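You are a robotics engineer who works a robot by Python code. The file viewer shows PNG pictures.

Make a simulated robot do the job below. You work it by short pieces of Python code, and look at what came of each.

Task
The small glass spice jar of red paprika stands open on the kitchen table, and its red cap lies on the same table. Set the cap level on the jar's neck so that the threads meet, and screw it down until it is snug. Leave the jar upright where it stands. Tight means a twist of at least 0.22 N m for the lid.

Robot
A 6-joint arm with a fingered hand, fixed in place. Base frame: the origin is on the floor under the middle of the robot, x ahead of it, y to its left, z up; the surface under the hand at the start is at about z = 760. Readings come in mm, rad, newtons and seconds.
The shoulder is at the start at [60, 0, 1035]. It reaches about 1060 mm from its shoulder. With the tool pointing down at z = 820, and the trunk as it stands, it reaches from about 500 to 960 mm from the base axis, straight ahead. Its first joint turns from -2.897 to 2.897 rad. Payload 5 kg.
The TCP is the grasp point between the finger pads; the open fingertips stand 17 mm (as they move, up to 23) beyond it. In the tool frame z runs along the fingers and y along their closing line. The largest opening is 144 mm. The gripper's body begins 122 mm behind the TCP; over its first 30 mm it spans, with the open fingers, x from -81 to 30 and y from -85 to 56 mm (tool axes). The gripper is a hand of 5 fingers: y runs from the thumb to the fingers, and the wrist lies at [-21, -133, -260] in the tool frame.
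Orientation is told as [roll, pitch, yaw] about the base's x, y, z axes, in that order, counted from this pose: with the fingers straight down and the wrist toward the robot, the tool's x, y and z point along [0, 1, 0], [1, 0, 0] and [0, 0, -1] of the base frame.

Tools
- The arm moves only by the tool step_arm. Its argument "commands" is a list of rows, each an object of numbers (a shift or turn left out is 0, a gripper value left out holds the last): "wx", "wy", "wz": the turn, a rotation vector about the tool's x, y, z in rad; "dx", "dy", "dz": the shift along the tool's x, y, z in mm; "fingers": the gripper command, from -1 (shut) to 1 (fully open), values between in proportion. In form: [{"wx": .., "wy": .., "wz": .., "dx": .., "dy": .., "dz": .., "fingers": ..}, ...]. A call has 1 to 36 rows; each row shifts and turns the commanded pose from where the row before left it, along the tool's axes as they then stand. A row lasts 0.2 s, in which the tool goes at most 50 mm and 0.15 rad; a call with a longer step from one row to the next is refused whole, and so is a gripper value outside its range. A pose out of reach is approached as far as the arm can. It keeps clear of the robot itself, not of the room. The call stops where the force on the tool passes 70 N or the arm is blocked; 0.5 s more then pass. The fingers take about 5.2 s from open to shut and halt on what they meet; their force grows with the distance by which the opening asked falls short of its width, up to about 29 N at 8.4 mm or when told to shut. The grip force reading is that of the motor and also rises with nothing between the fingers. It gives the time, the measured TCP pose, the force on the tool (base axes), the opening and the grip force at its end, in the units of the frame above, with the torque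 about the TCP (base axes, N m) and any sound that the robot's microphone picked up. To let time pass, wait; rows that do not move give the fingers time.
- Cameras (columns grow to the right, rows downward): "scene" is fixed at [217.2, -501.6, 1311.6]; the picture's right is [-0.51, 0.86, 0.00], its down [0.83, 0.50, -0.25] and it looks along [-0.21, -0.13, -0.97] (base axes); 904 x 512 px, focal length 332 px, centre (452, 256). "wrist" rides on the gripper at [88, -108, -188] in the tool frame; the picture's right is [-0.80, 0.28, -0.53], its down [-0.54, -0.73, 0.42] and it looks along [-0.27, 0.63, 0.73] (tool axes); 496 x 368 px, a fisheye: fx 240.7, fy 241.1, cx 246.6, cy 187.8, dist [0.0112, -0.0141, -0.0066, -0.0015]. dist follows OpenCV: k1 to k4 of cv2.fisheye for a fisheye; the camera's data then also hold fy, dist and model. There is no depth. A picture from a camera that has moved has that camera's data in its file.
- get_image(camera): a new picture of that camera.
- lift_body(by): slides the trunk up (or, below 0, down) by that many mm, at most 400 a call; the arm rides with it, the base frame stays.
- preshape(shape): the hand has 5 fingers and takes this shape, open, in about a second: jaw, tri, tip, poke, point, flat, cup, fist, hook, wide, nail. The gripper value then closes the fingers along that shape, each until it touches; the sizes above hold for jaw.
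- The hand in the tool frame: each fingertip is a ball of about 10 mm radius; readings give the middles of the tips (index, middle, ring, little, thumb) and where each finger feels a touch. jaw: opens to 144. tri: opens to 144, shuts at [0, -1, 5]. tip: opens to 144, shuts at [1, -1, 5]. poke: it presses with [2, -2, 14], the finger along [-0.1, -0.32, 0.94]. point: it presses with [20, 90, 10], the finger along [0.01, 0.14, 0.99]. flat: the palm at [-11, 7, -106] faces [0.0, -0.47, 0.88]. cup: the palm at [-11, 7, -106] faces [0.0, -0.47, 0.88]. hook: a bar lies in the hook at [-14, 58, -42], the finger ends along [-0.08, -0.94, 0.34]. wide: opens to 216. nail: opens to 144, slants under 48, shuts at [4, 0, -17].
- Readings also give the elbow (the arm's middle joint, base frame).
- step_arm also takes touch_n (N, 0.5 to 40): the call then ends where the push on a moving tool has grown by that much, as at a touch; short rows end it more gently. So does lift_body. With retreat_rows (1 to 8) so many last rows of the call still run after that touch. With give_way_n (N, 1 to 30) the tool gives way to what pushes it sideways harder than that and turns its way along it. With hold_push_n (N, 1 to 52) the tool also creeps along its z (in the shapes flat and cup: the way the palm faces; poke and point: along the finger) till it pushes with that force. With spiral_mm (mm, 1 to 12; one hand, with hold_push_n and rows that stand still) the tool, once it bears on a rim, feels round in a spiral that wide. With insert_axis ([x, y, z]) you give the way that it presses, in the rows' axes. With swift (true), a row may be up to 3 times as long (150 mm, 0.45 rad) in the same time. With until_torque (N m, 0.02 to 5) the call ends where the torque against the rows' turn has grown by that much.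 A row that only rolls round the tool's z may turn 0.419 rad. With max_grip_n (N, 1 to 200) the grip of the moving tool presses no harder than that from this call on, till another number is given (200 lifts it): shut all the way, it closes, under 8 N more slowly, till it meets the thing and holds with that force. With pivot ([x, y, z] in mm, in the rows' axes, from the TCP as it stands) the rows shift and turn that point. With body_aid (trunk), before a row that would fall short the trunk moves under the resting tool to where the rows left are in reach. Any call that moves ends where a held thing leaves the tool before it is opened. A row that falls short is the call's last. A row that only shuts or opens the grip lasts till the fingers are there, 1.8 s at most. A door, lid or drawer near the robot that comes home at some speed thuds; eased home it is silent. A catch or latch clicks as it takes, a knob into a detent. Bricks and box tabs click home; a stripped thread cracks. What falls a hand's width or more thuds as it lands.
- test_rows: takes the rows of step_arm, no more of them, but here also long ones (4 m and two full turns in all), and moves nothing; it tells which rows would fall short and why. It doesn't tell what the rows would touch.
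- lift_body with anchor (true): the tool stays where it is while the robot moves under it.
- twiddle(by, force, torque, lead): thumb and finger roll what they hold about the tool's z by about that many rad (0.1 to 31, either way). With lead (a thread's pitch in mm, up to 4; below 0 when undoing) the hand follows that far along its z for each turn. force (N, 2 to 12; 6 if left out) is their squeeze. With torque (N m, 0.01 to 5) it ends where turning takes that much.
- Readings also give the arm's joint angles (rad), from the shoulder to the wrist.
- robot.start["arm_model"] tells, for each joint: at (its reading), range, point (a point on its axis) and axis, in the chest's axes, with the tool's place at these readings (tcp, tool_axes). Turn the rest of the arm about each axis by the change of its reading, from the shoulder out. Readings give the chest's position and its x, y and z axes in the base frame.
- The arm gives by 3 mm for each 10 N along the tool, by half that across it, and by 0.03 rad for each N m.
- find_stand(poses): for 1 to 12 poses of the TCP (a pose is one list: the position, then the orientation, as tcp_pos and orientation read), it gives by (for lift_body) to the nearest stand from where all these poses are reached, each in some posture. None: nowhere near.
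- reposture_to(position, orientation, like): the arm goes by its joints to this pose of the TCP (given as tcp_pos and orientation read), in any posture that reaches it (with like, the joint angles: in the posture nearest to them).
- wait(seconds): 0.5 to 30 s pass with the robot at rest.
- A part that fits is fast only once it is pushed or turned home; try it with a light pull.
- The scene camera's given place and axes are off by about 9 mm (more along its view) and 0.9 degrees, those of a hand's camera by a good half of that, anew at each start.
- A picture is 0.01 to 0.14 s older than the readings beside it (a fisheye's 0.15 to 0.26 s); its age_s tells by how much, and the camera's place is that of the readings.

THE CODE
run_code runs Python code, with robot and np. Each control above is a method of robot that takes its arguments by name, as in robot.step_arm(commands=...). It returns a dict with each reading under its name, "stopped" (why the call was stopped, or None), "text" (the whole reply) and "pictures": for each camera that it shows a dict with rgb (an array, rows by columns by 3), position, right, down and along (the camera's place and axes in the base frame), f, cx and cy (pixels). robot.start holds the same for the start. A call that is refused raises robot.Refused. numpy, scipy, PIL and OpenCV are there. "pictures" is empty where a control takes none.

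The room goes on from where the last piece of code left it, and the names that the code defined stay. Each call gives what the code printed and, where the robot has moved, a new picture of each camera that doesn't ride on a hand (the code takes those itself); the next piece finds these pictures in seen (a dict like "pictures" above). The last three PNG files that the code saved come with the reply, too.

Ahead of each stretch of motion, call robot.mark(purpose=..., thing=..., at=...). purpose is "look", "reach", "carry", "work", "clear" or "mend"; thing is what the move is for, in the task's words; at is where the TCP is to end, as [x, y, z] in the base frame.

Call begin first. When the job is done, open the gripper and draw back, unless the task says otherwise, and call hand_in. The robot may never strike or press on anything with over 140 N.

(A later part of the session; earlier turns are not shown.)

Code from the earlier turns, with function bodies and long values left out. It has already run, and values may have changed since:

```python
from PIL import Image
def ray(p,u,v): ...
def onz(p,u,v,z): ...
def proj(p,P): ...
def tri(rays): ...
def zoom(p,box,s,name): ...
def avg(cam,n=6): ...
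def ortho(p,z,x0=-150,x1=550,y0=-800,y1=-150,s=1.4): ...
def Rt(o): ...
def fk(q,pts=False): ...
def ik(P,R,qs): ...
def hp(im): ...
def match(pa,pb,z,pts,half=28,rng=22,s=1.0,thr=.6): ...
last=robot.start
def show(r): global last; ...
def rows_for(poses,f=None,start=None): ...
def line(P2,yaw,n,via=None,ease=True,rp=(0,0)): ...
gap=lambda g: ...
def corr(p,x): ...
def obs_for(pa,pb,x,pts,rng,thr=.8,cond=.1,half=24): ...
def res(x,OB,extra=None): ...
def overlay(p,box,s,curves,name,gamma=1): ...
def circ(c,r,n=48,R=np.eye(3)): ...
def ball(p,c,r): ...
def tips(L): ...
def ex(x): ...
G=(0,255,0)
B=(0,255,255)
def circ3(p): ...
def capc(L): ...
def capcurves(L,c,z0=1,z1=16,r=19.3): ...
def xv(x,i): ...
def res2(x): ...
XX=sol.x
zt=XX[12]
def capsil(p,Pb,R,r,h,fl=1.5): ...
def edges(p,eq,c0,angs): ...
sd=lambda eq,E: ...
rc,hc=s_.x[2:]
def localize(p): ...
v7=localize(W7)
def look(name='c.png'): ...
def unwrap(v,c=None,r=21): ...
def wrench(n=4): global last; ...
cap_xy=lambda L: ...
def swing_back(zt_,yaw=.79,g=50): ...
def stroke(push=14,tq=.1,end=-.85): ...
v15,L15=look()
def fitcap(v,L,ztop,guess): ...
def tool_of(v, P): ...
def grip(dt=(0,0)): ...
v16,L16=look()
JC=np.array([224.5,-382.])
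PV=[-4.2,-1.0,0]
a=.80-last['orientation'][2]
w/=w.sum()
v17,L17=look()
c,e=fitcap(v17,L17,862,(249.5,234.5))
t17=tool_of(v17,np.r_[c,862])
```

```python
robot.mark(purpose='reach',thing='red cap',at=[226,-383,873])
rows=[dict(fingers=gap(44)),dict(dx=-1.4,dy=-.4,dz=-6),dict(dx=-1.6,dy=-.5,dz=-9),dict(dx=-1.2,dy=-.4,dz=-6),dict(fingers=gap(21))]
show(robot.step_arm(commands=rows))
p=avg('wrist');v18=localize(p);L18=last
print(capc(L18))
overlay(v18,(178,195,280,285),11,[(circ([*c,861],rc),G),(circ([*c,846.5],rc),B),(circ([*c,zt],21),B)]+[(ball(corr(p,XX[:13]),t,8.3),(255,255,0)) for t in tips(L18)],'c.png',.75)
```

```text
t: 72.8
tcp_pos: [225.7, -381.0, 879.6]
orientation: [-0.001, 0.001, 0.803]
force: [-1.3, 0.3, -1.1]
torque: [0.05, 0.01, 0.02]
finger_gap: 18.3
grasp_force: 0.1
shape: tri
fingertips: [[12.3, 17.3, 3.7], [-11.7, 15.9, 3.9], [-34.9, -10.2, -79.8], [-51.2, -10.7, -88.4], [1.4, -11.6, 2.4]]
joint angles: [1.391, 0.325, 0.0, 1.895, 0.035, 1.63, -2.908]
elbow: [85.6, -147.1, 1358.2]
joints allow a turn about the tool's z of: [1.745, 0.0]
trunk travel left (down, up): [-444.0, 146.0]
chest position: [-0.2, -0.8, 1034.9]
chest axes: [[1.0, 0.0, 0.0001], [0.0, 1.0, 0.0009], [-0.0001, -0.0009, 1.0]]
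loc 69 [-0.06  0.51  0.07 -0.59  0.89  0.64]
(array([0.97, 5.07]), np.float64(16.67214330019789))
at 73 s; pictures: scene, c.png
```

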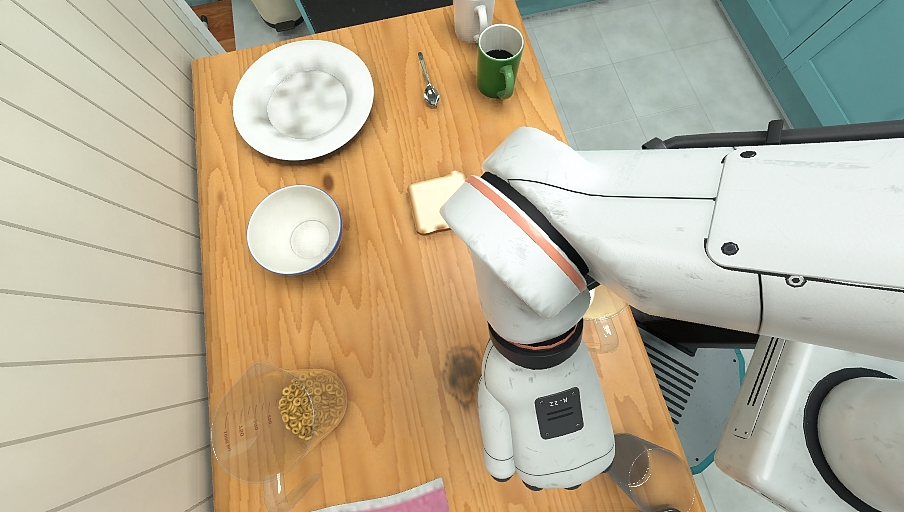

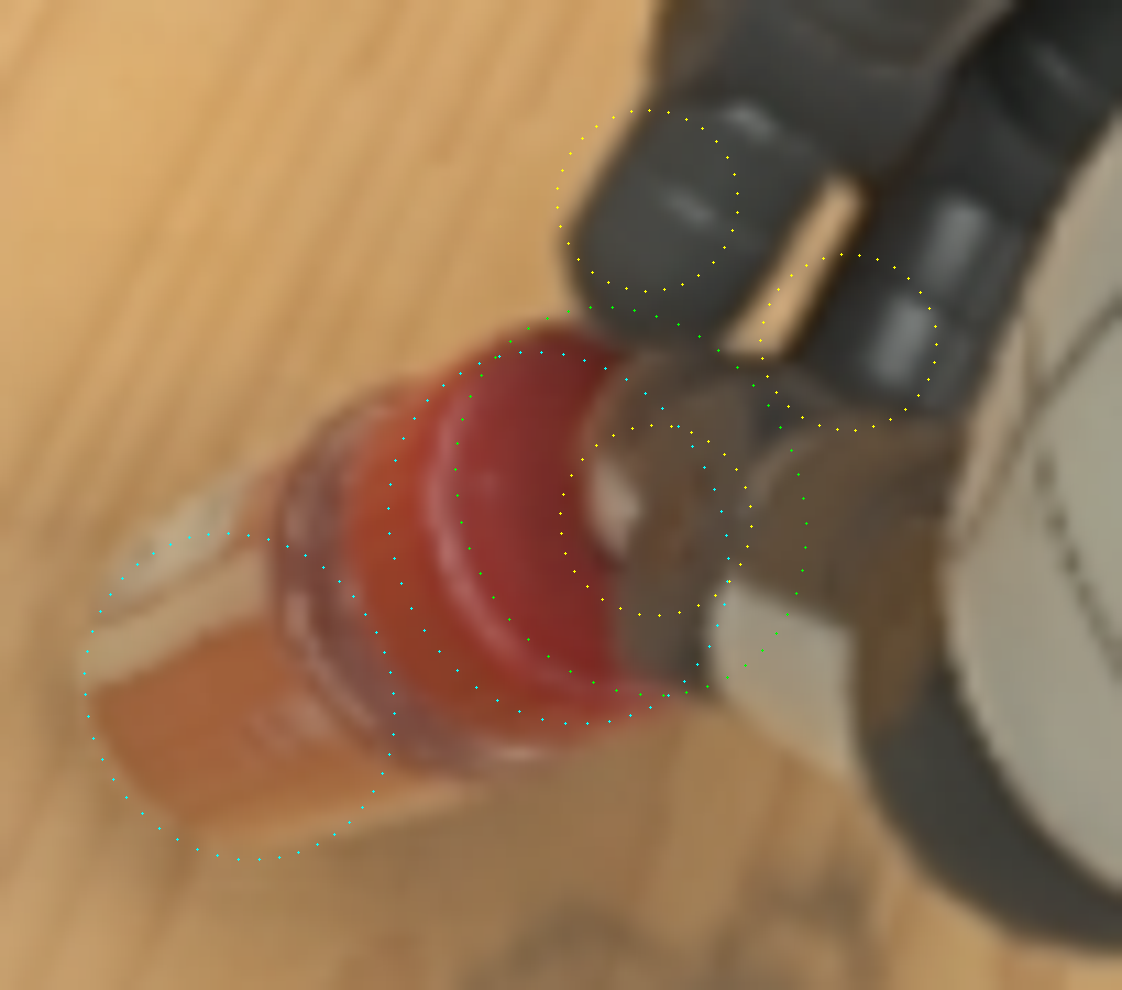

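```python
show(robot.wait(seconds=.5))
p=avg('wrist');v18=localize(p);L18=last
print(capc(L18))
overlay(v18,(178,195,280,285),11,[(circ([*c,861],rc),G),(circ([*c,846.5],rc),B),(circ([*c,zt],21),B)]+[(ball(corr(p,XX[:13]),t,8.3),(255,255,0)) for t in tips(L18)],'c.png',.75)
```

```text
t: 73.5
tcp_pos: [225.7, -381.1, 880.1]
orientation: [-0.002, 0.001, 0.803]
force: [-0.8, -0.5, 3.0]
mean force: [0.28, -0.43, 1.51]
torque: [-0.01, -0.02, 0.01]
finger_gap: 20.4
grasp_force: 0.1
shape: tri
fingertips: [[11.8, 21.0, 6.3], [-13.1, 20.2, 4.9], [-35.2, -10.3, -79.1], [-52.5, -11.0, -88.3], [-0.5, -22.2, 4.1]]
touch: [-, [-11.3, 15.3, 16.2], -, -, -]
joint angles: [1.391, 0.325, 0.0, 1.895, 0.035, 1.632, -2.908]
elbow: [85.6, -147.1, 1358.2]
trunk travel left (down, up): [-444.0, 146.0]
chest position: [-0.2, -0.8, 1034.9]
chest axes: [[1.0, 0.0, 0.0001], [0.0, 1.0, 0.0009], [-0.0001, -0.0009, 1.0]]
loc 62 [ 0.6   0.31  0.72  1.17  3.58 -1.33]
(array([-0.02,  1.01]), np.float64(23.21953487154182))
at 73 s; pictures: scene, c.png
```

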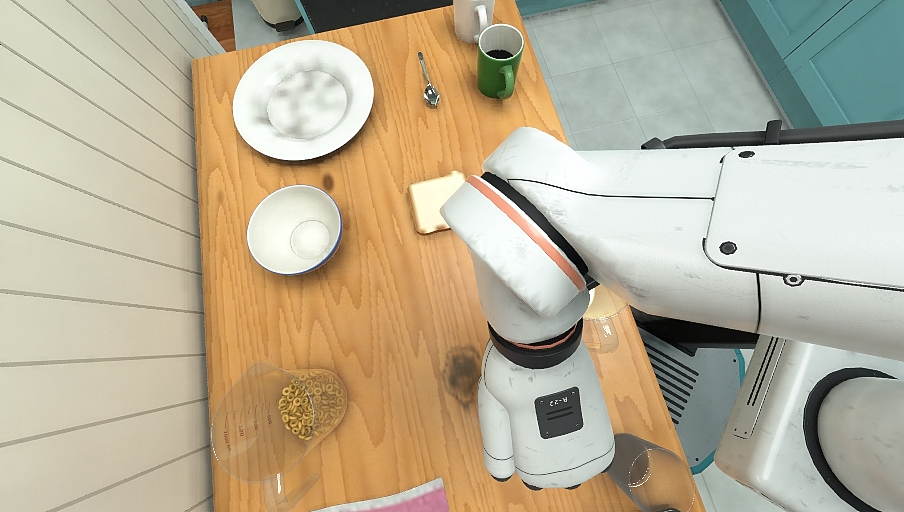

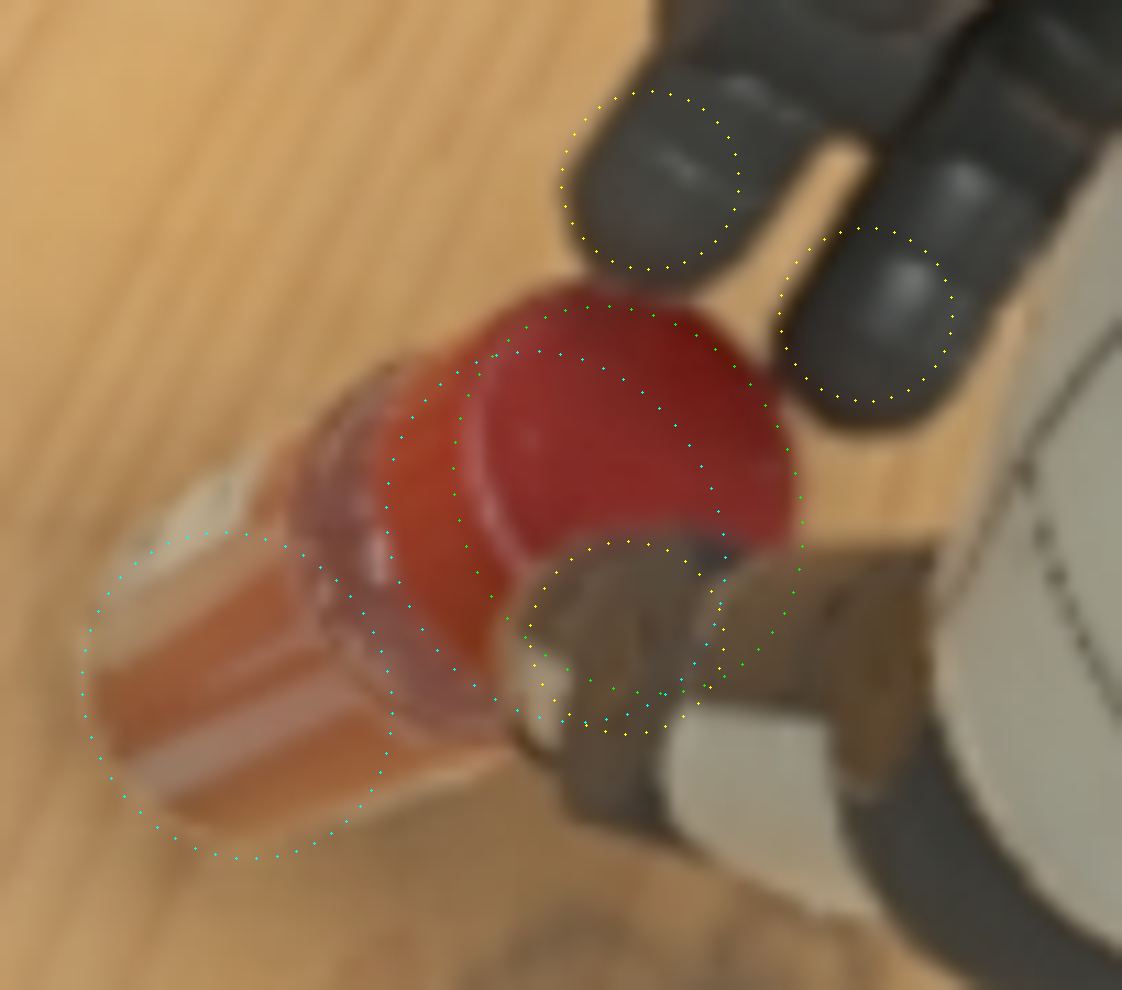

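```python
robot.mark(purpose='work',thing='red cap',at=[226,-381,875])
show(robot.step_arm(commands=[dict(dz=0.)]*5,hold_push_n=10))
def look2(c):
    p=avg('wrist');v=localize(p);print(capc(last))
    overlay(v,(178,195,280,285),11,[(circ([*c,863],rc),G),(circ([*c,847],rc),B),(circ([*c,zt],21),B)],'c.png',.75)
    return v,last
JC=np.array([225.5,-382.8]);v19,L19=look2(JC)
```

```text
t: 74.7
tcp_pos: [228.8, -382.9, 879.5]
orientation: [-0.005, -0.005, 0.799]
force: [0.9, 0.2, 12.3]
mean force: [0.27, -0.23, 6.9]
torque: [0.05, -0.14, 0.0]
finger_gap: 21.6
grasp_force: 0.2
shape: tri
fingertips: [[11.8, 21.0, 6.3], [-11.9, 19.4, 3.2], [-35.2, -10.3, -79.1], [-52.5, -11.0, -88.3], [-0.5, -22.2, 4.1]]
touch: [[10.4, 17.8, 15.0], [-11.0, 15.1, 15.1], -, -, -]
joint angles: [1.393, 0.33, 0.0, 1.895, 0.042, 1.628, -2.913]
elbow: [85.1, -148.8, 1356.3]
joints allow a turn about the tool's z of: [1.745, 0.0]
trunk travel left (down, up): [-444.0, 146.0]
chest position: [-0.4, -0.5, 1035.0]
chest axes: [[1.0, 0.0, 0.0003], [0.0, 1.0, 0.0006], [-0.0003, -0.0006, 1.0]]
loc 66 [ 0.23  0.35  0.21  0.8   2.13 -1.73]
(array([1.27, 0.65]), np.float64(22.91553720144695))
at 75 s; pictures: scene, c.png
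```

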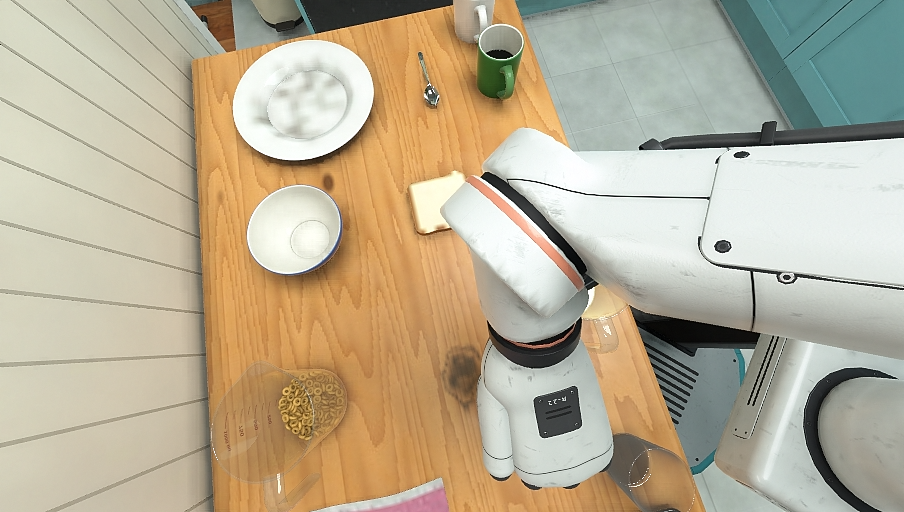

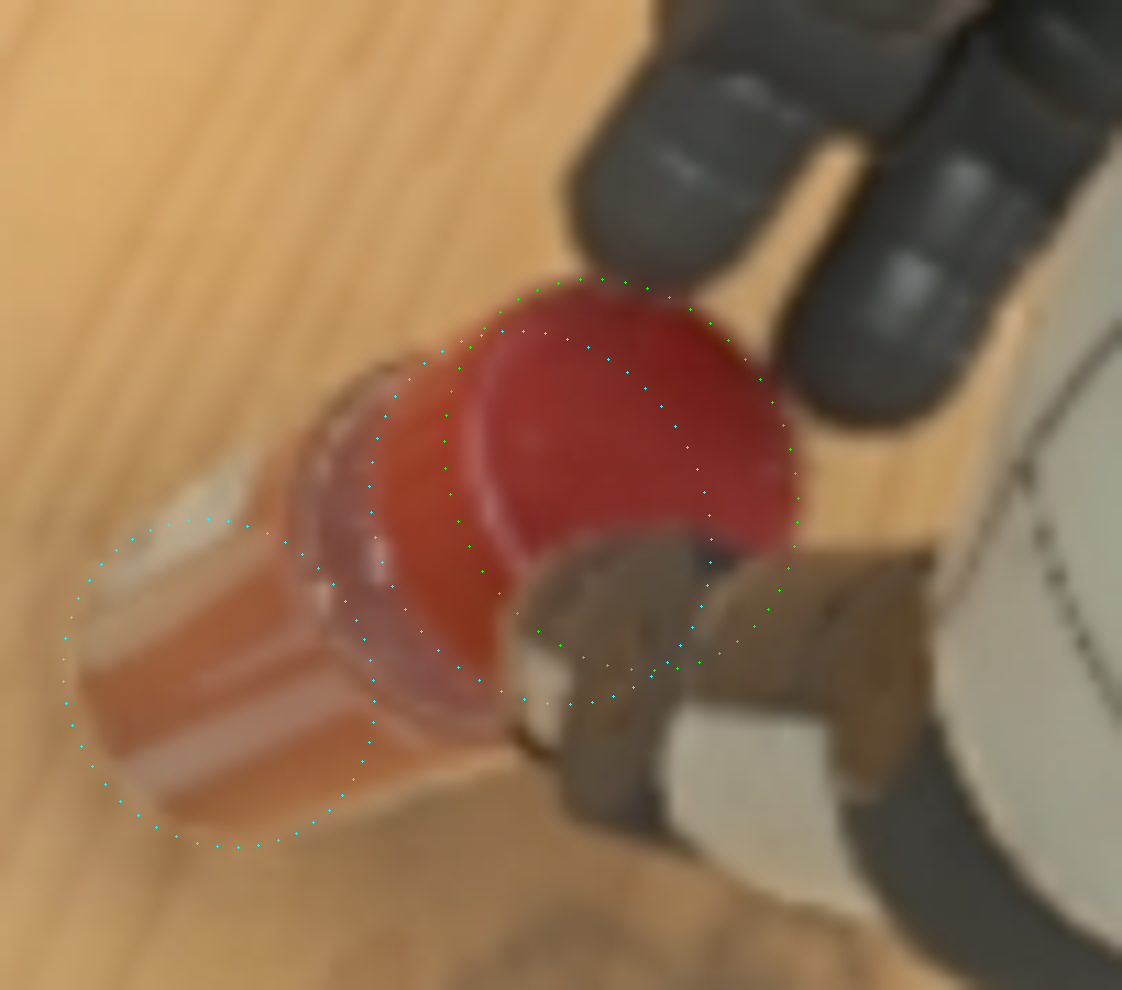

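```python
show(robot.step_arm(commands=[dict(wx=-.02)]*3+[dict(dz=0.)]*2,pivot=[0,16.5,15],hold_push_n=14))
def cop(L):
    R=Rt(L['orientation']);F=R.T@np.array(L['force']);T=R.T@np.array(L['torque'])*1000
    return F,np.array([(15*F[0]-T[1])/F[2],(T[0]+15*F[1])/F[2]])
print(cop(last));v20,L20=look2(JC)
```

```text
t: 76.2
tcp_pos: [227.6, -384.2, 878.1]
orientation: [-0.007, -0.07, 0.794]
force: [0.6, 0.3, 15.3]
mean force: [0.53, -0.66, 14.49]
torque: [0.08, -0.29, 0.02]
finger_gap: 21.0
grasp_force: 0.0
shape: tri
fingertips: [[11.8, 21.0, 6.3], [-13.4, 21.6, 5.6], [-35.2, -10.3, -79.1], [-52.5, -11.0, -88.3], [-0.5, -22.2, 4.1]]
touch: [-, [-9.2, 16.1, 16.9], -, -, [0.8, -16.6, 13.8]]
joint angles: [1.422, 0.365, 0.0, 1.869, 0.049, 1.693, -2.971]
elbow: [84.1, -158.7, 1350.3]
joints allow a turn about the tool's z of: [1.745, 0.0]
trunk travel left (down, up): [-444.0, 146.0]
chest position: [-0.5, -0.4, 1035.0]
chest axes: [[1.0, 0.0, 0.0004], [0.0, 1.0, 0.0005], [-0.0004, -0.0005, 1.0]]
(array([ -0.32,   1.7 , -15.22]), array([-9.47, 15.44]))
loc 63 [ 0.45  0.62  0.3  -0.38  3.06 -0.5 ]
(array([-1.27,  1.37]), np.float64(23.584275424867435))
at 76 s; pictures: scene, c.png
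```

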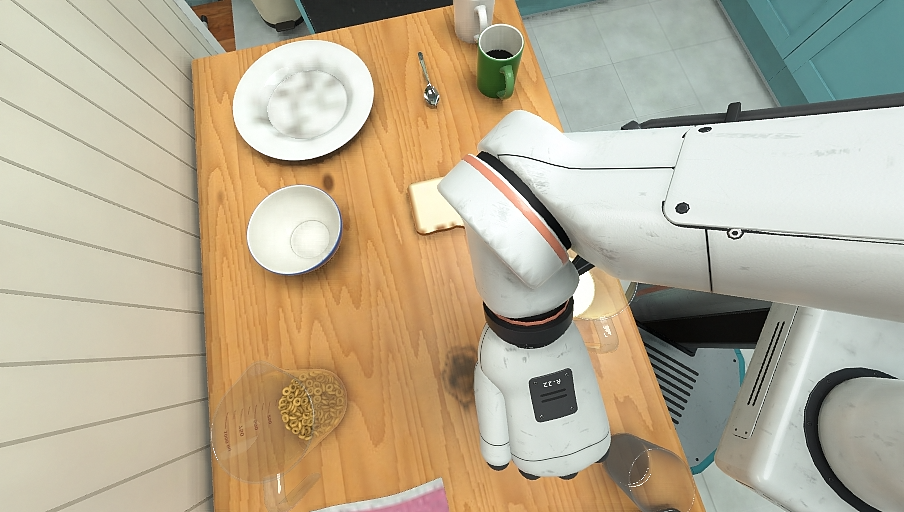

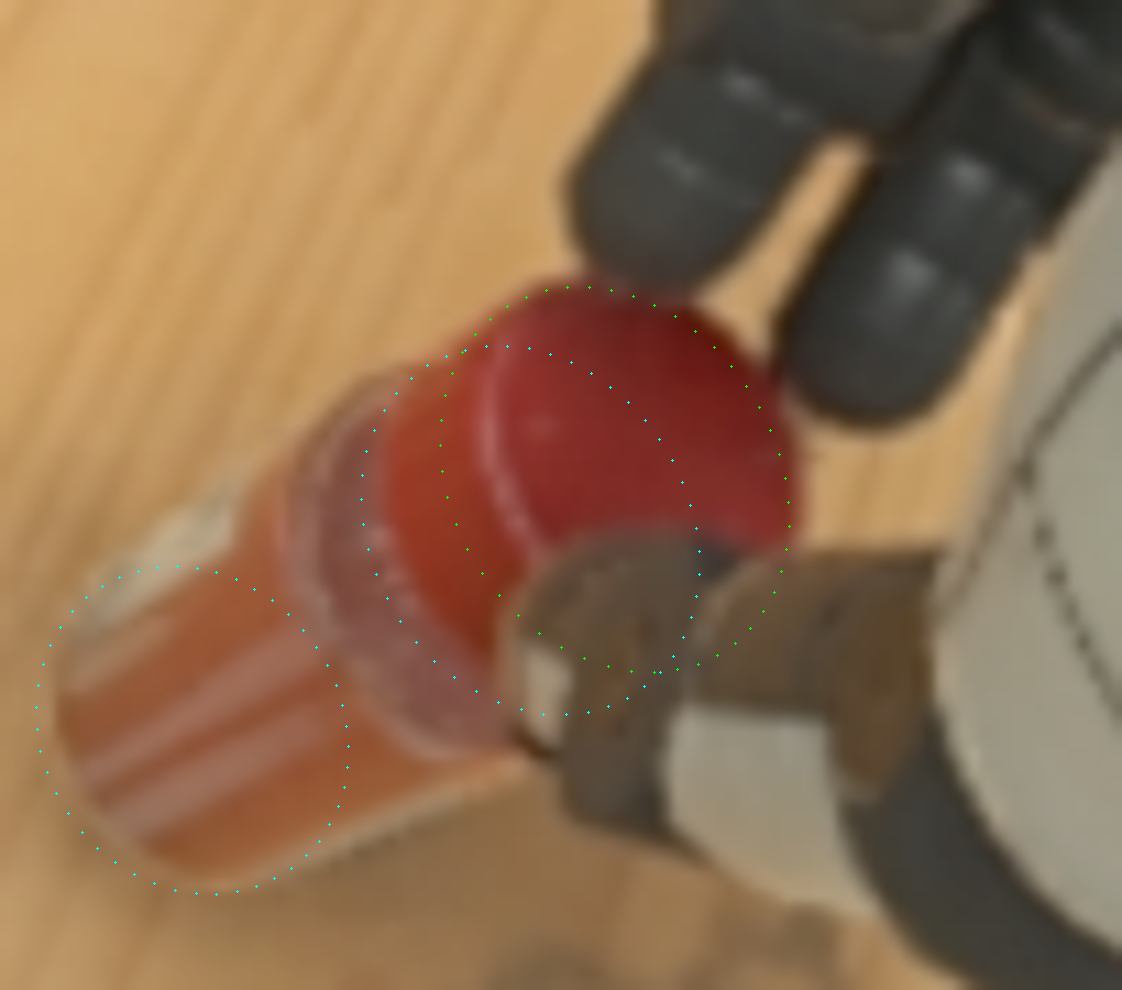

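```python
dn=lambda:(Rt(last['orientation']).T@[0,0,-1.])
show(robot.step_arm(commands=[dict(wx=-.007,wy=-.007,wz=.01)]*2+[dict(dz=0.)]*4,pivot=[-2,4,15],hold_push_n=28,insert_axis=[float(a) for a in dn()]))
print(cop(last));v21,L21=look2(JC)
```

```text
t: 78.0
tcp_pos: [227.7, -384.2, 878.5]
orientation: [-0.018, -0.086, 0.783]
force: [-0.5, -0.7, 28.7]
mean force: [0.56, -0.66, 27.76]
torque: [0.13, -0.43, 0.06]
finger_gap: 19.5
grasp_force: 0.1
shape: tri
fingertips: [[13.1, 19.8, 6.4], [-12.0, 20.5, 4.9], [-35.2, -10.3, -79.1], [-52.5, -11.0, -88.3], [0.4, -23.4, 4.9]]
touch: [-, [-7.3, 16.1, 16.2], -, -, [-0.9, -17.0, 12.1]]
joint angles: [1.433, 0.37, 0.0, 1.873, 0.066, 1.695, -2.986]
elbow: [82.6, -165.3, 1353.1]
joints allow a turn about the tool's z of: [1.745, 0.0]
trunk travel left (down, up): [-444.0, 146.0]
chest position: [-0.7, -0.6, 1035.4]
chest axes: [[1.0, 0.0, 0.0007], [0.0, 1.0, 0.0001], [-0.0007, -0.0001, 1.0]]
(array([ -0.66,   1.62, -28.66]), array([-6.82, 13.03]))
loc 64 [ 0.57  0.32 -0.14  0.69  3.37 -3.26]
(array([-0.01,  0.19]), np.float64(23.589867861916435))
at 78 s; pictures: scene, c.png
```

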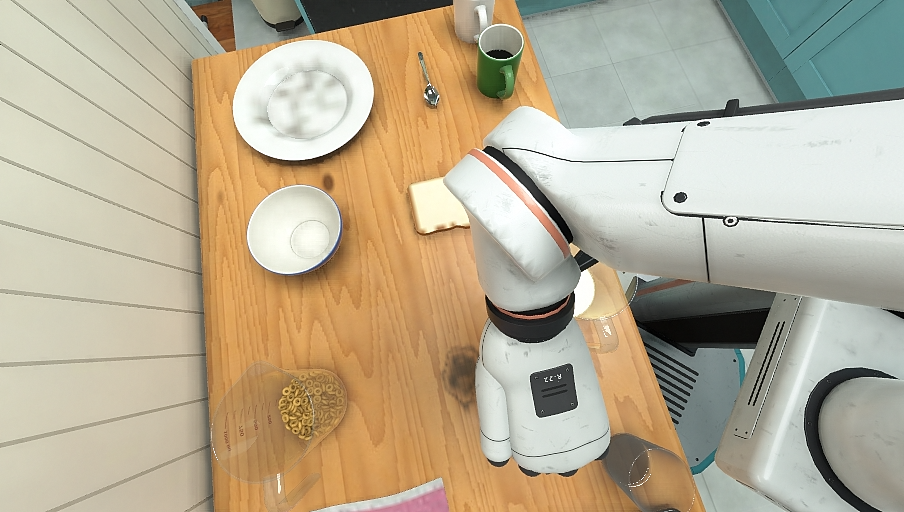

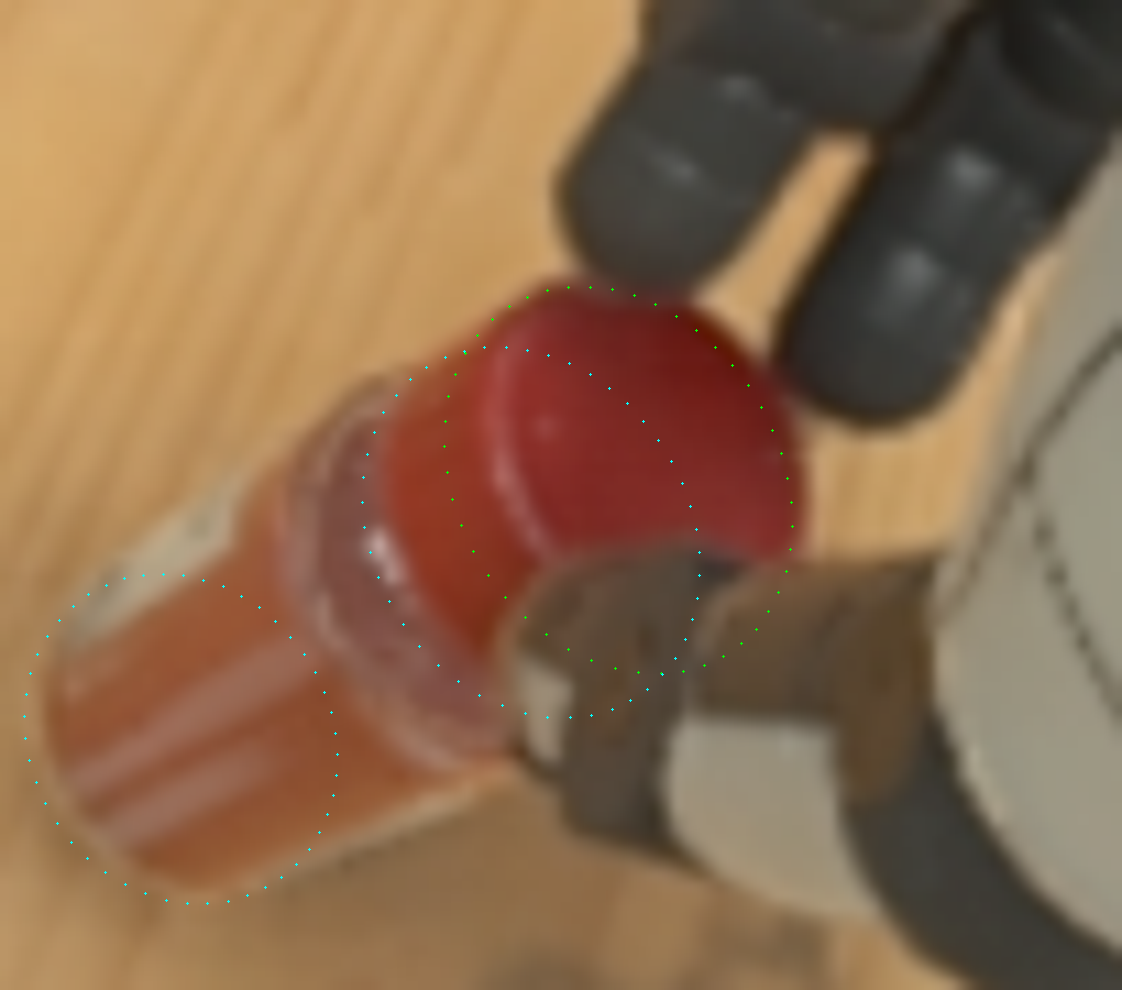

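```python
show(robot.step_arm(commands=[dict(fingers=gap(15))]+[dict(dz=0.)]*3,max_grip_n=16,hold_push_n=30,insert_axis=[float(a) for a in dn()]))
print(cop(last));v22,L22=look2(JC)
```

```text
t: 79.2
tcp_pos: [225.8, -382.6, 876.2]
orientation: [-0.018, -0.082, 0.781]
force: [-1.7, -1.6, 29.6]
mean force: [-1.28, -1.1, 28.91]
torque: [0.07, -0.17, 0.01]
finger_gap: 21.4
grasp_force: 5.1
shape: tri
fingertips: [[12.5, 19.0, 4.9], [-12.4, 19.8, 3.8], [-35.0, -8.9, -83.9], [-51.5, -11.4, -91.9], [0.4, -23.4, 4.9]]
touch: [[12.1, 16.8, 14.2], [-8.3, 15.3, 14.8], -, -, [0.0, -17.9, 11.3]]
joint angles: [1.435, 0.367, 0.0, 1.88, 0.07, 1.682, -2.979]
elbow: [83.8, -161.7, 1352.2]
joints allow a turn about the tool's z of: [1.745, 0.0]
trunk travel left (down, up): [-444.0, 146.0]
chest position: [-0.9, -0.6, 1035.4]
chest axes: [[1.0, 0.0, 0.0008], [0.0, 1.0, 0.0001], [-0.0008, -0.0001, 1.0]]
(array([ -0.47,   0.1 , -29.69]), array([-2.08,  5.69]))
loc 65 [ 0.87  0.23  0.48  4.01  1.93 -2.71]
(array([-0.58, -0.19]), np.float64(23.22673054296955))
at 79 s; pictures: scene, c.png
```

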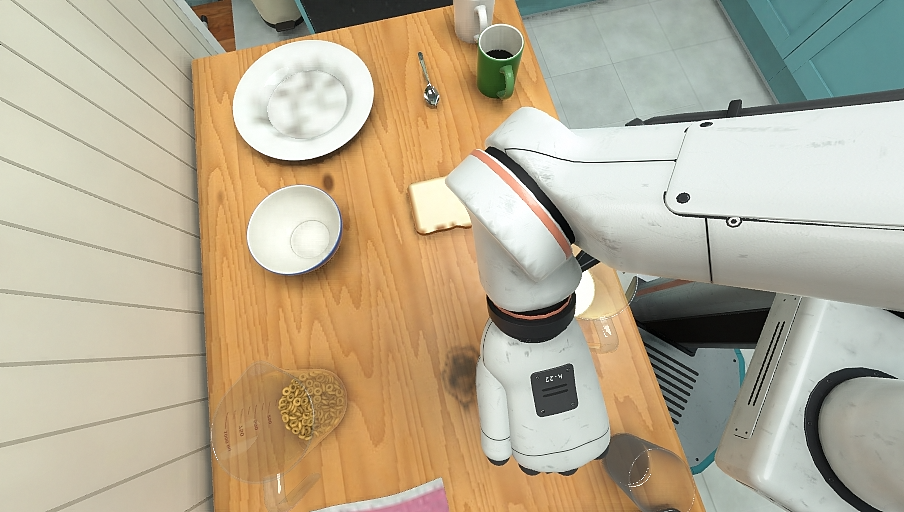

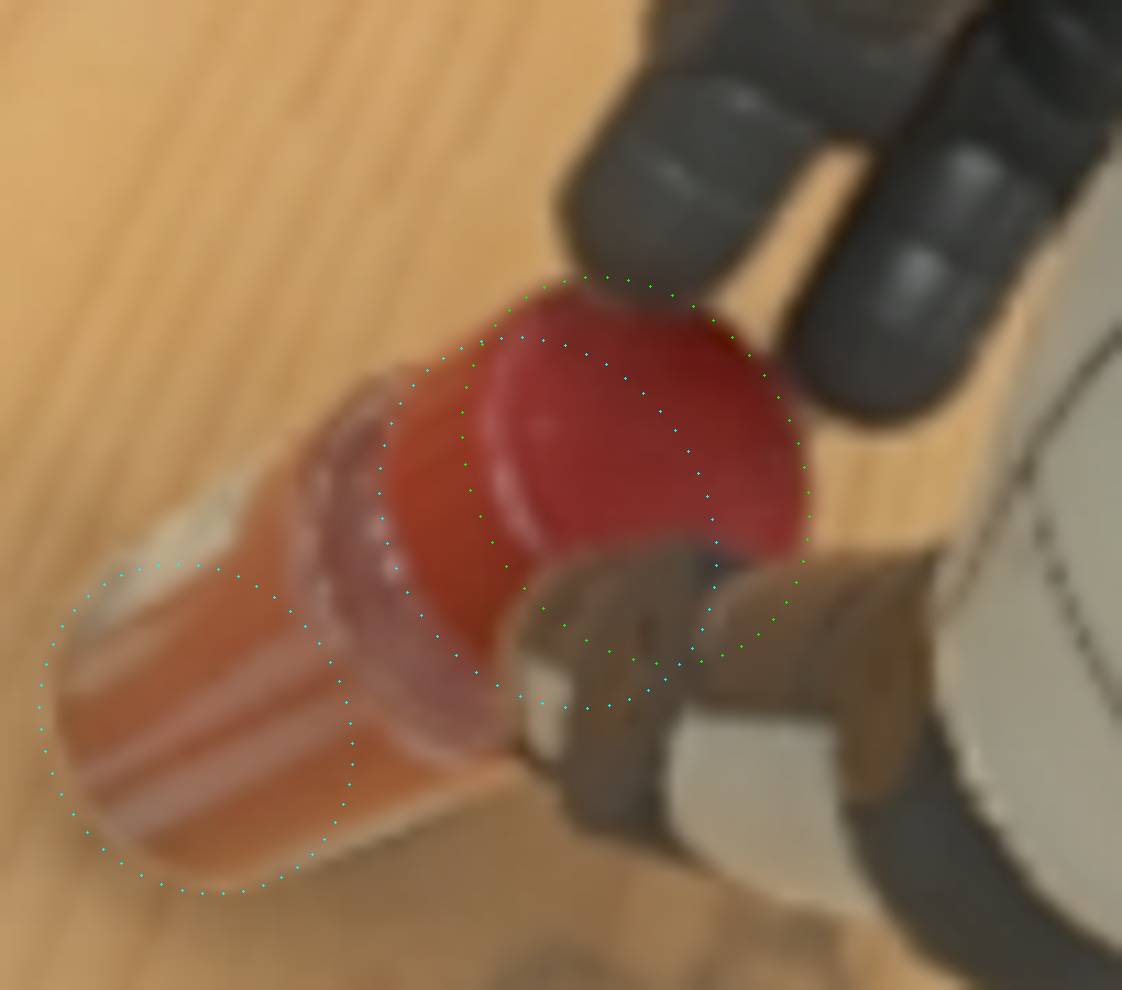

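```python
PC=[.5,1.,13.5]
def turn(angs,push,**k):
    d=dn();rows=[dict(wx=d[0]*a,wy=d[1]*a,wz=d[2]*a) for a in angs]
    show(robot.step_arm(commands=rows,pivot=PC,hold_push_n=push,insert_axis=[float(a) for a in d],**k));print(cop(last))
show(robot.step_arm(commands=[dict(fingers=gap(12.5))]+[dict(dz=0.)]*3,max_grip_n=20,hold_push_n=48,insert_axis=[float(a) for a in dn()]));print(cop(last))
if last['stopped'] is None and last['tcp_pos'][2]>870 and np.linalg.norm(cop(last)[1])<10:
    turn([.02]+[.04]*8+[.02],50,until_torque=.32)
v23,L23=look2(JC)
Image.fromarray(np.vstack([unwrap(v,JC) for v in (v22,v23)])).save('u.png')
```

```text
t: 80.5
tcp_pos: [226.1, -383.2, 875.7]
orientation: [-0.019, -0.082, 0.774]
force: [-2.1, -1.3, 46.7]
mean force: [-2.12, -1.33, 46.48]
torque: [0.22, -0.17, -0.04]
finger_gap: 22.9
grasp_force: 4.9
shape: tri
fingertips: [[11.8, 17.5, 5.0], [-12.2, 19.8, 3.3], [-35.0, -8.9, -83.9], [-51.8, -9.6, -92.8], [-0.6, -22.7, 4.6]]
touch: [[11.6, 16.3, 14.2], [-8.6, 14.9, 14.4], -, -, [-0.6, -17.8, 10.9]]
joint angles: [1.435, 0.372, 0.0, 1.876, 0.072, 1.682, -2.978]
elbow: [81.6, -161.5, 1349.6]
joints allow a turn about the tool's z of: [1.745, 0.0]
trunk travel left (down, up): [-444.0, 146.0]
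chest position: [-1.2, -0.1, 1035.5]
chest axes: [[1.0, 0.0, 0.0012], [0.0, 1.0, -0.0004], [-0.0012, 0.0004, 1.0]]
(array([ -0.35,   1.42, -46.74]), array([0.86, 5.42]))
t: 84.8
tcp_pos: [226.0, -382.6, 874.8]
orientation: [-0.016, -0.09, 0.427]
force: [-4.2, 4.5, 49.8]
torque: [0.33, -0.37, 0.29]
finger_gap: 22.6
grasp_force: 5.4
shape: tri
fingertips: [[12.8, 17.9, 5.0], [-11.2, 19.8, 3.1], [-35.0, -8.9, -83.9], [-51.8, -9.6, -92.8], [-3.7, -22.8, 3.9]]
touch: [[11.7, 17.0, 13.9], [-9.4, 14.5, 14.1], -, -, [-2.4, -17.5, 9.3]]
joint angles: [1.499, 0.269, 0.0, 2.028, 0.309, 1.466, -2.744]
elbow: [69.6, -131.7, 1363.5]
joints allow a turn about the tool's z of: [1.396, -0.349]
trunk travel left (down, up): [-444.0, 146.0]
chest position: [-1.7, 1.8, 1035.2]
chest axes: [[1.0, 0.0, 0.0014], [0.0, 1.0, -0.001], [-0.0014, 0.001, 1.0]]
(array([  5.04,   2.52, -49.86]), array([1.95, 8.82]))
loc 82 [ 0.19  0.33  0.56  4.09 -1.51 -2.71]
(array([-0.72, -0.31]), np.float64(22.682330949301544))
at 85 s; pictures: scene, c.png, u.png
```

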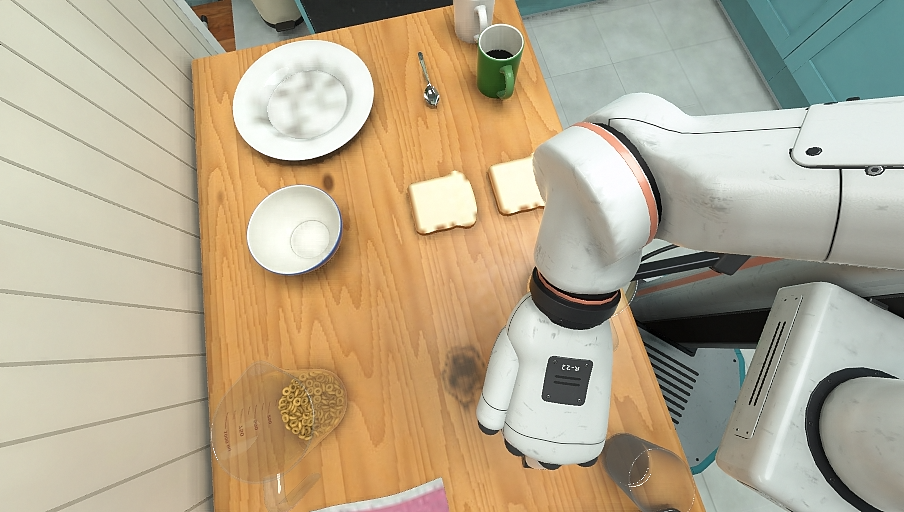

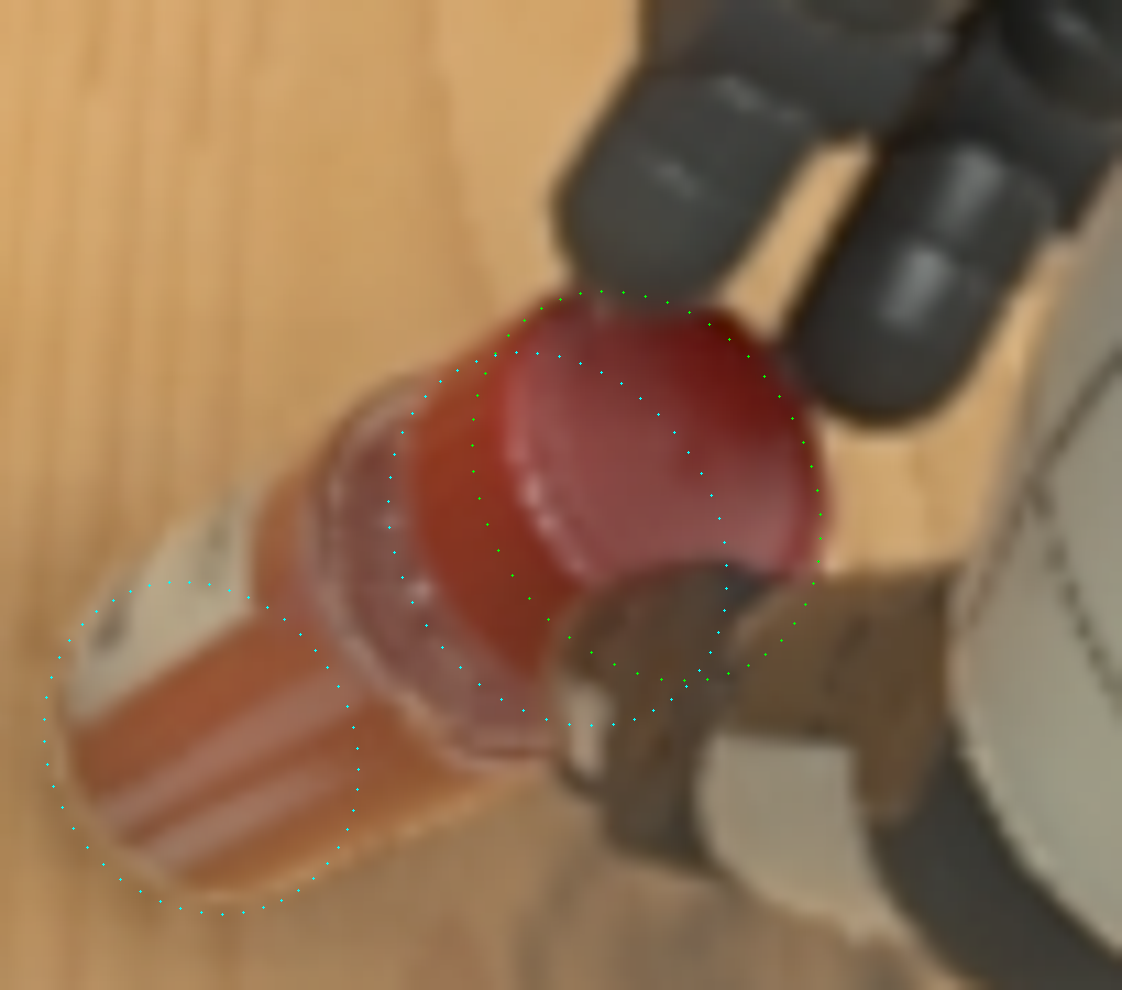

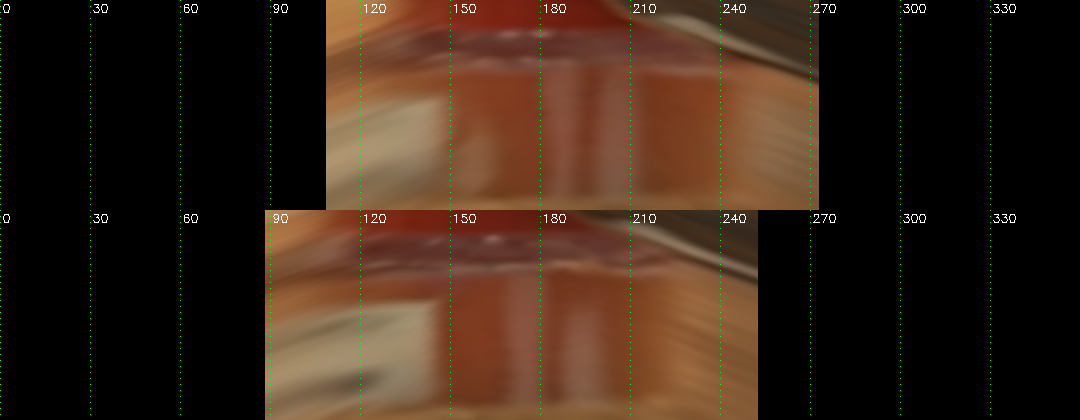

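```python
wrench(4);print(last['text'])
```

```text
F [-2.54  4.03 50.38] T [0.367, -0.35, 0.195] [0.22, 0.18, 0.19, 0.19] [226.1, -382.5, 874.8] [-0.016, -0.09, 0.422]
t: 86.8
tcp_pos: [226.1, -382.5, 874.8]
orientation: [-0.016, -0.09, 0.422]
force: [-2.8, 3.6, 51.4]
mean force: [-2.75, 3.71, 50.12]
torque: [0.36, -0.32, 0.19]
finger_gap: 22.6
grasp_force: 5.2
shape: tri
fingertips: [[12.8, 17.9, 5.0], [-11.2, 19.8, 3.1], [-35.0, -8.9, -83.9], [-51.8, -9.6, -92.8], [-3.7, -22.8, 3.9]]
touch: [[12.0, 17.0, 13.7], [-8.3, 15.0, 14.3], -, -, [-2.4, -16.9, 10.1]]
joint angles: [1.501, 0.267, 0.0, 2.03, 0.311, 1.466, -2.742]
elbow: [69.6, -131.7, 1363.5]
trunk travel left (down, up): [-444.0, 146.0]
chest position: [-1.7, 1.7, 1035.1]
chest axes: [[1.0, 0.0, 0.0014], [0.0, 1.0, -0.0009], [-0.0014, 0.0009, 1.0]]
at 87 s; pictures: scene
```

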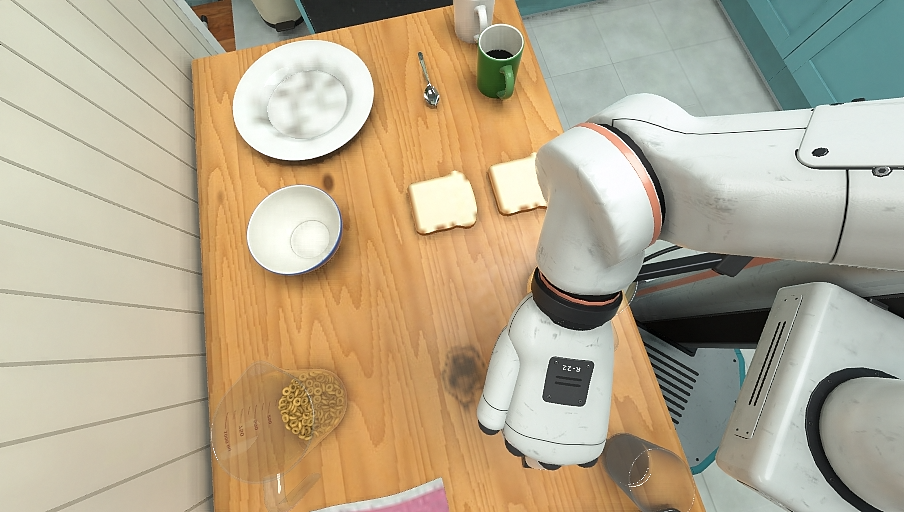

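```python
PC=[-.5,.5,13.]
d=dn();sh=Rt(last['orientation']).T@[-1.0,.2,0]
angs=[.02,.03,.03,.03,.03,.03,.03,.02,.02]
rows=[dict(wx=d[0]*a,wy=d[1]*a,wz=d[2]*a) for a in angs]
for r_ in rows[:4]: r_.update(dx=sh[0]/4,dy=sh[1]/4,dz=sh[2]/4)
show(robot.step_arm(commands=rows,pivot=PC,hold_push_n=52,insert_axis=[float(a) for a in d],until_torque=.2));print(cop(last))
v24,L24=look2(JC)
Image.fromarray(np.vstack([unwrap(v,JC) for v in (v22,v23,v24)])).save('u.png')
wrench(2)
```

```text
t: 90.6
tcp_pos: [226.7, -381.3, 875.1]
orientation: [-0.013, -0.099, 0.183]
force: [-0.4, 6.5, 51.9]
torque: [0.39, -0.53, 0.27]
finger_gap: 22.6
grasp_force: 4.8
shape: tri
fingertips: [[12.8, 17.9, 5.0], [-12.7, 20.7, 3.2], [-35.0, -8.9, -83.9], [-51.8, -9.6, -92.8], [-4.2, -21.7, 4.2]]
touch: [[12.4, 16.8, 14.4], [-8.6, 15.2, 13.8], -, -, [-2.8, -17.1, 9.4]]
joint angles: [1.534, 0.188, 0.0, 2.142, 0.478, 1.311, -2.599]
elbow: [62.4, -104.1, 1375.1]
joints allow a turn about the tool's z of: [1.047, -0.524]
trunk travel left (down, up): [-444.0, 146.0]
chest position: [-1.6, 2.0, 1035.2]
chest axes: [[1.0, 0.0, 0.0013], [0.0, 1.0, -0.0012], [-0.0013, 0.0012, 1.0]]
(array([  5.79,   5.92, -51.65]), array([4.36, 9.81]))
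loc 83 [ 0.73  0.21  0.6   2.05  2.89 -2.37]
(array([-1.98,  0.8 ]), np.float64(22.60580458746854))
F [-0.75  6.63 52.55] T [0.34, -0.505, 0.23] [0.25, 0.21] [226.7, -381.3, 875.0] [-0.012, -0.1, 0.183]
at 92 s; pictures: scene, c.png, u.png
```

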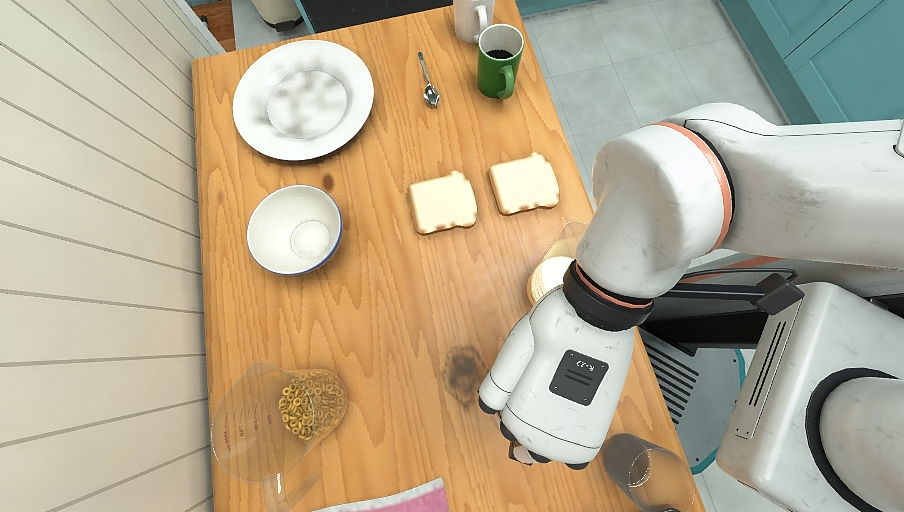

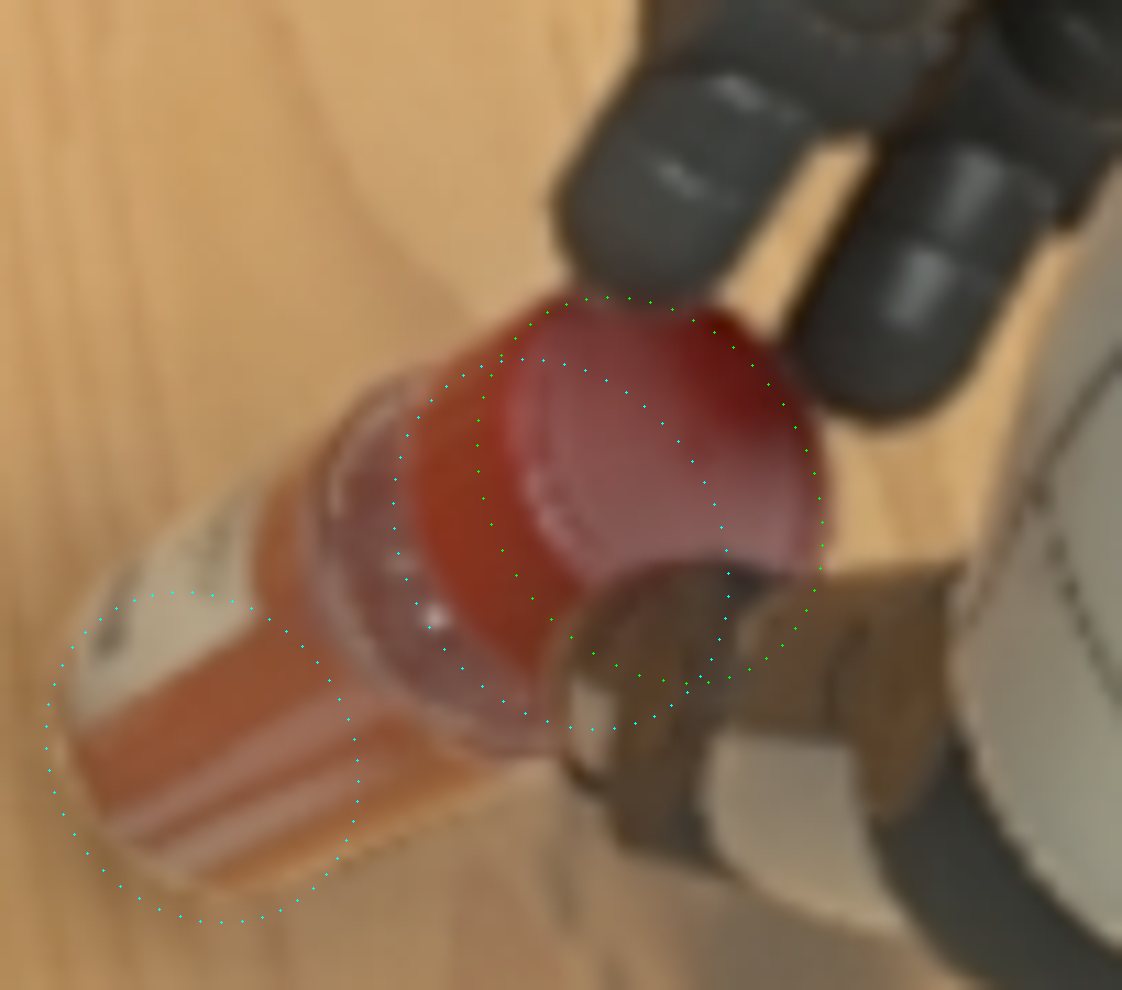

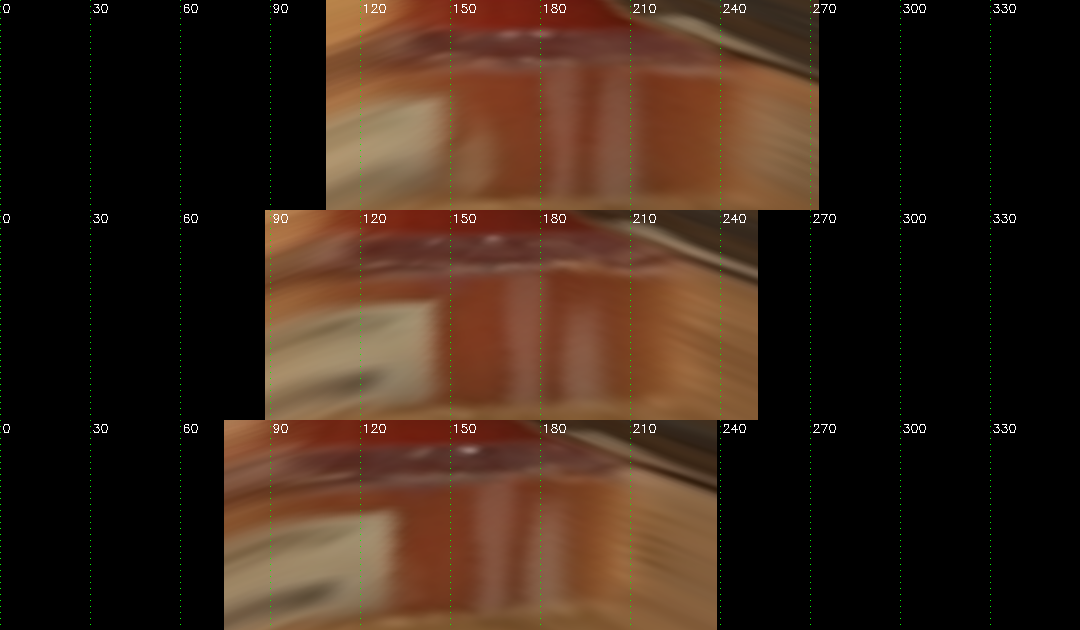

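```python
PC=[-1.2,.5,13.]
d=dn();sh=Rt(last['orientation']).T@[-.3,.2,-2.9]
angs=[0,0,.015,.03,.03,.03,.03,.025,.015]
rows=[dict(wx=d[0]*a,wy=d[1]*a,wz=d[2]*a) for a in angs]
for r_ in rows[:3]: r_.update(dx=sh[0]/3,dy=sh[1]/3,dz=sh[2]/3)
show(robot.step_arm(commands=rows,pivot=PC,until_torque=.25));print(cop(last))
v25,L25=look2(JC)
Image.fromarray(np.vstack([unwrap(v,JC) for v in (v23,v24,v25)])).save('u.png')
```

```text
t: 94.5
tcp_pos: [226.5, -380.4, 876.7]
orientation: [-0.02, -0.107, 0.012]
force: [0.1, 7.7, 59.5]
torque: [0.31, -0.65, 0.35]
finger_gap: 22.7
grasp_force: 5.4
shape: tri
fingertips: [[12.8, 17.9, 5.0], [-12.7, 20.7, 3.2], [-35.0, -8.9, -83.9], [-51.8, -9.6, -92.8], [-4.2, -21.7, 4.2]]
touch: [[13.0, 16.2, 14.3], [-6.6, 14.7, 13.9], -, -, [-3.0, -15.8, 8.8]]
joint angles: [1.548, 0.124, 0.0, 2.231, 0.611, 1.185, -2.503]
elbow: [58.8, -82.6, 1383.2]
joints allow a turn about the tool's z of: [0.873, -0.698]
trunk travel left (down, up): [-444.0, 146.0]
chest position: [-1.3, 1.9, 1035.6]
chest axes: [[1.0, 0.0, 0.0014], [0.0, 1.0, -0.0017], [-0.0014, 0.0017, 1.0]]
(array([  6.51,   6.55, -59.28]), array([4.05, 9.47]))
loc 46 [ 1.06  0.09  0.98  4.53  1.96 -4.92]
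(array([-1.98,  0.8 ]), np.float64(22.60580458746854))
at 95 s; pictures: scene, c.png, u.png
```

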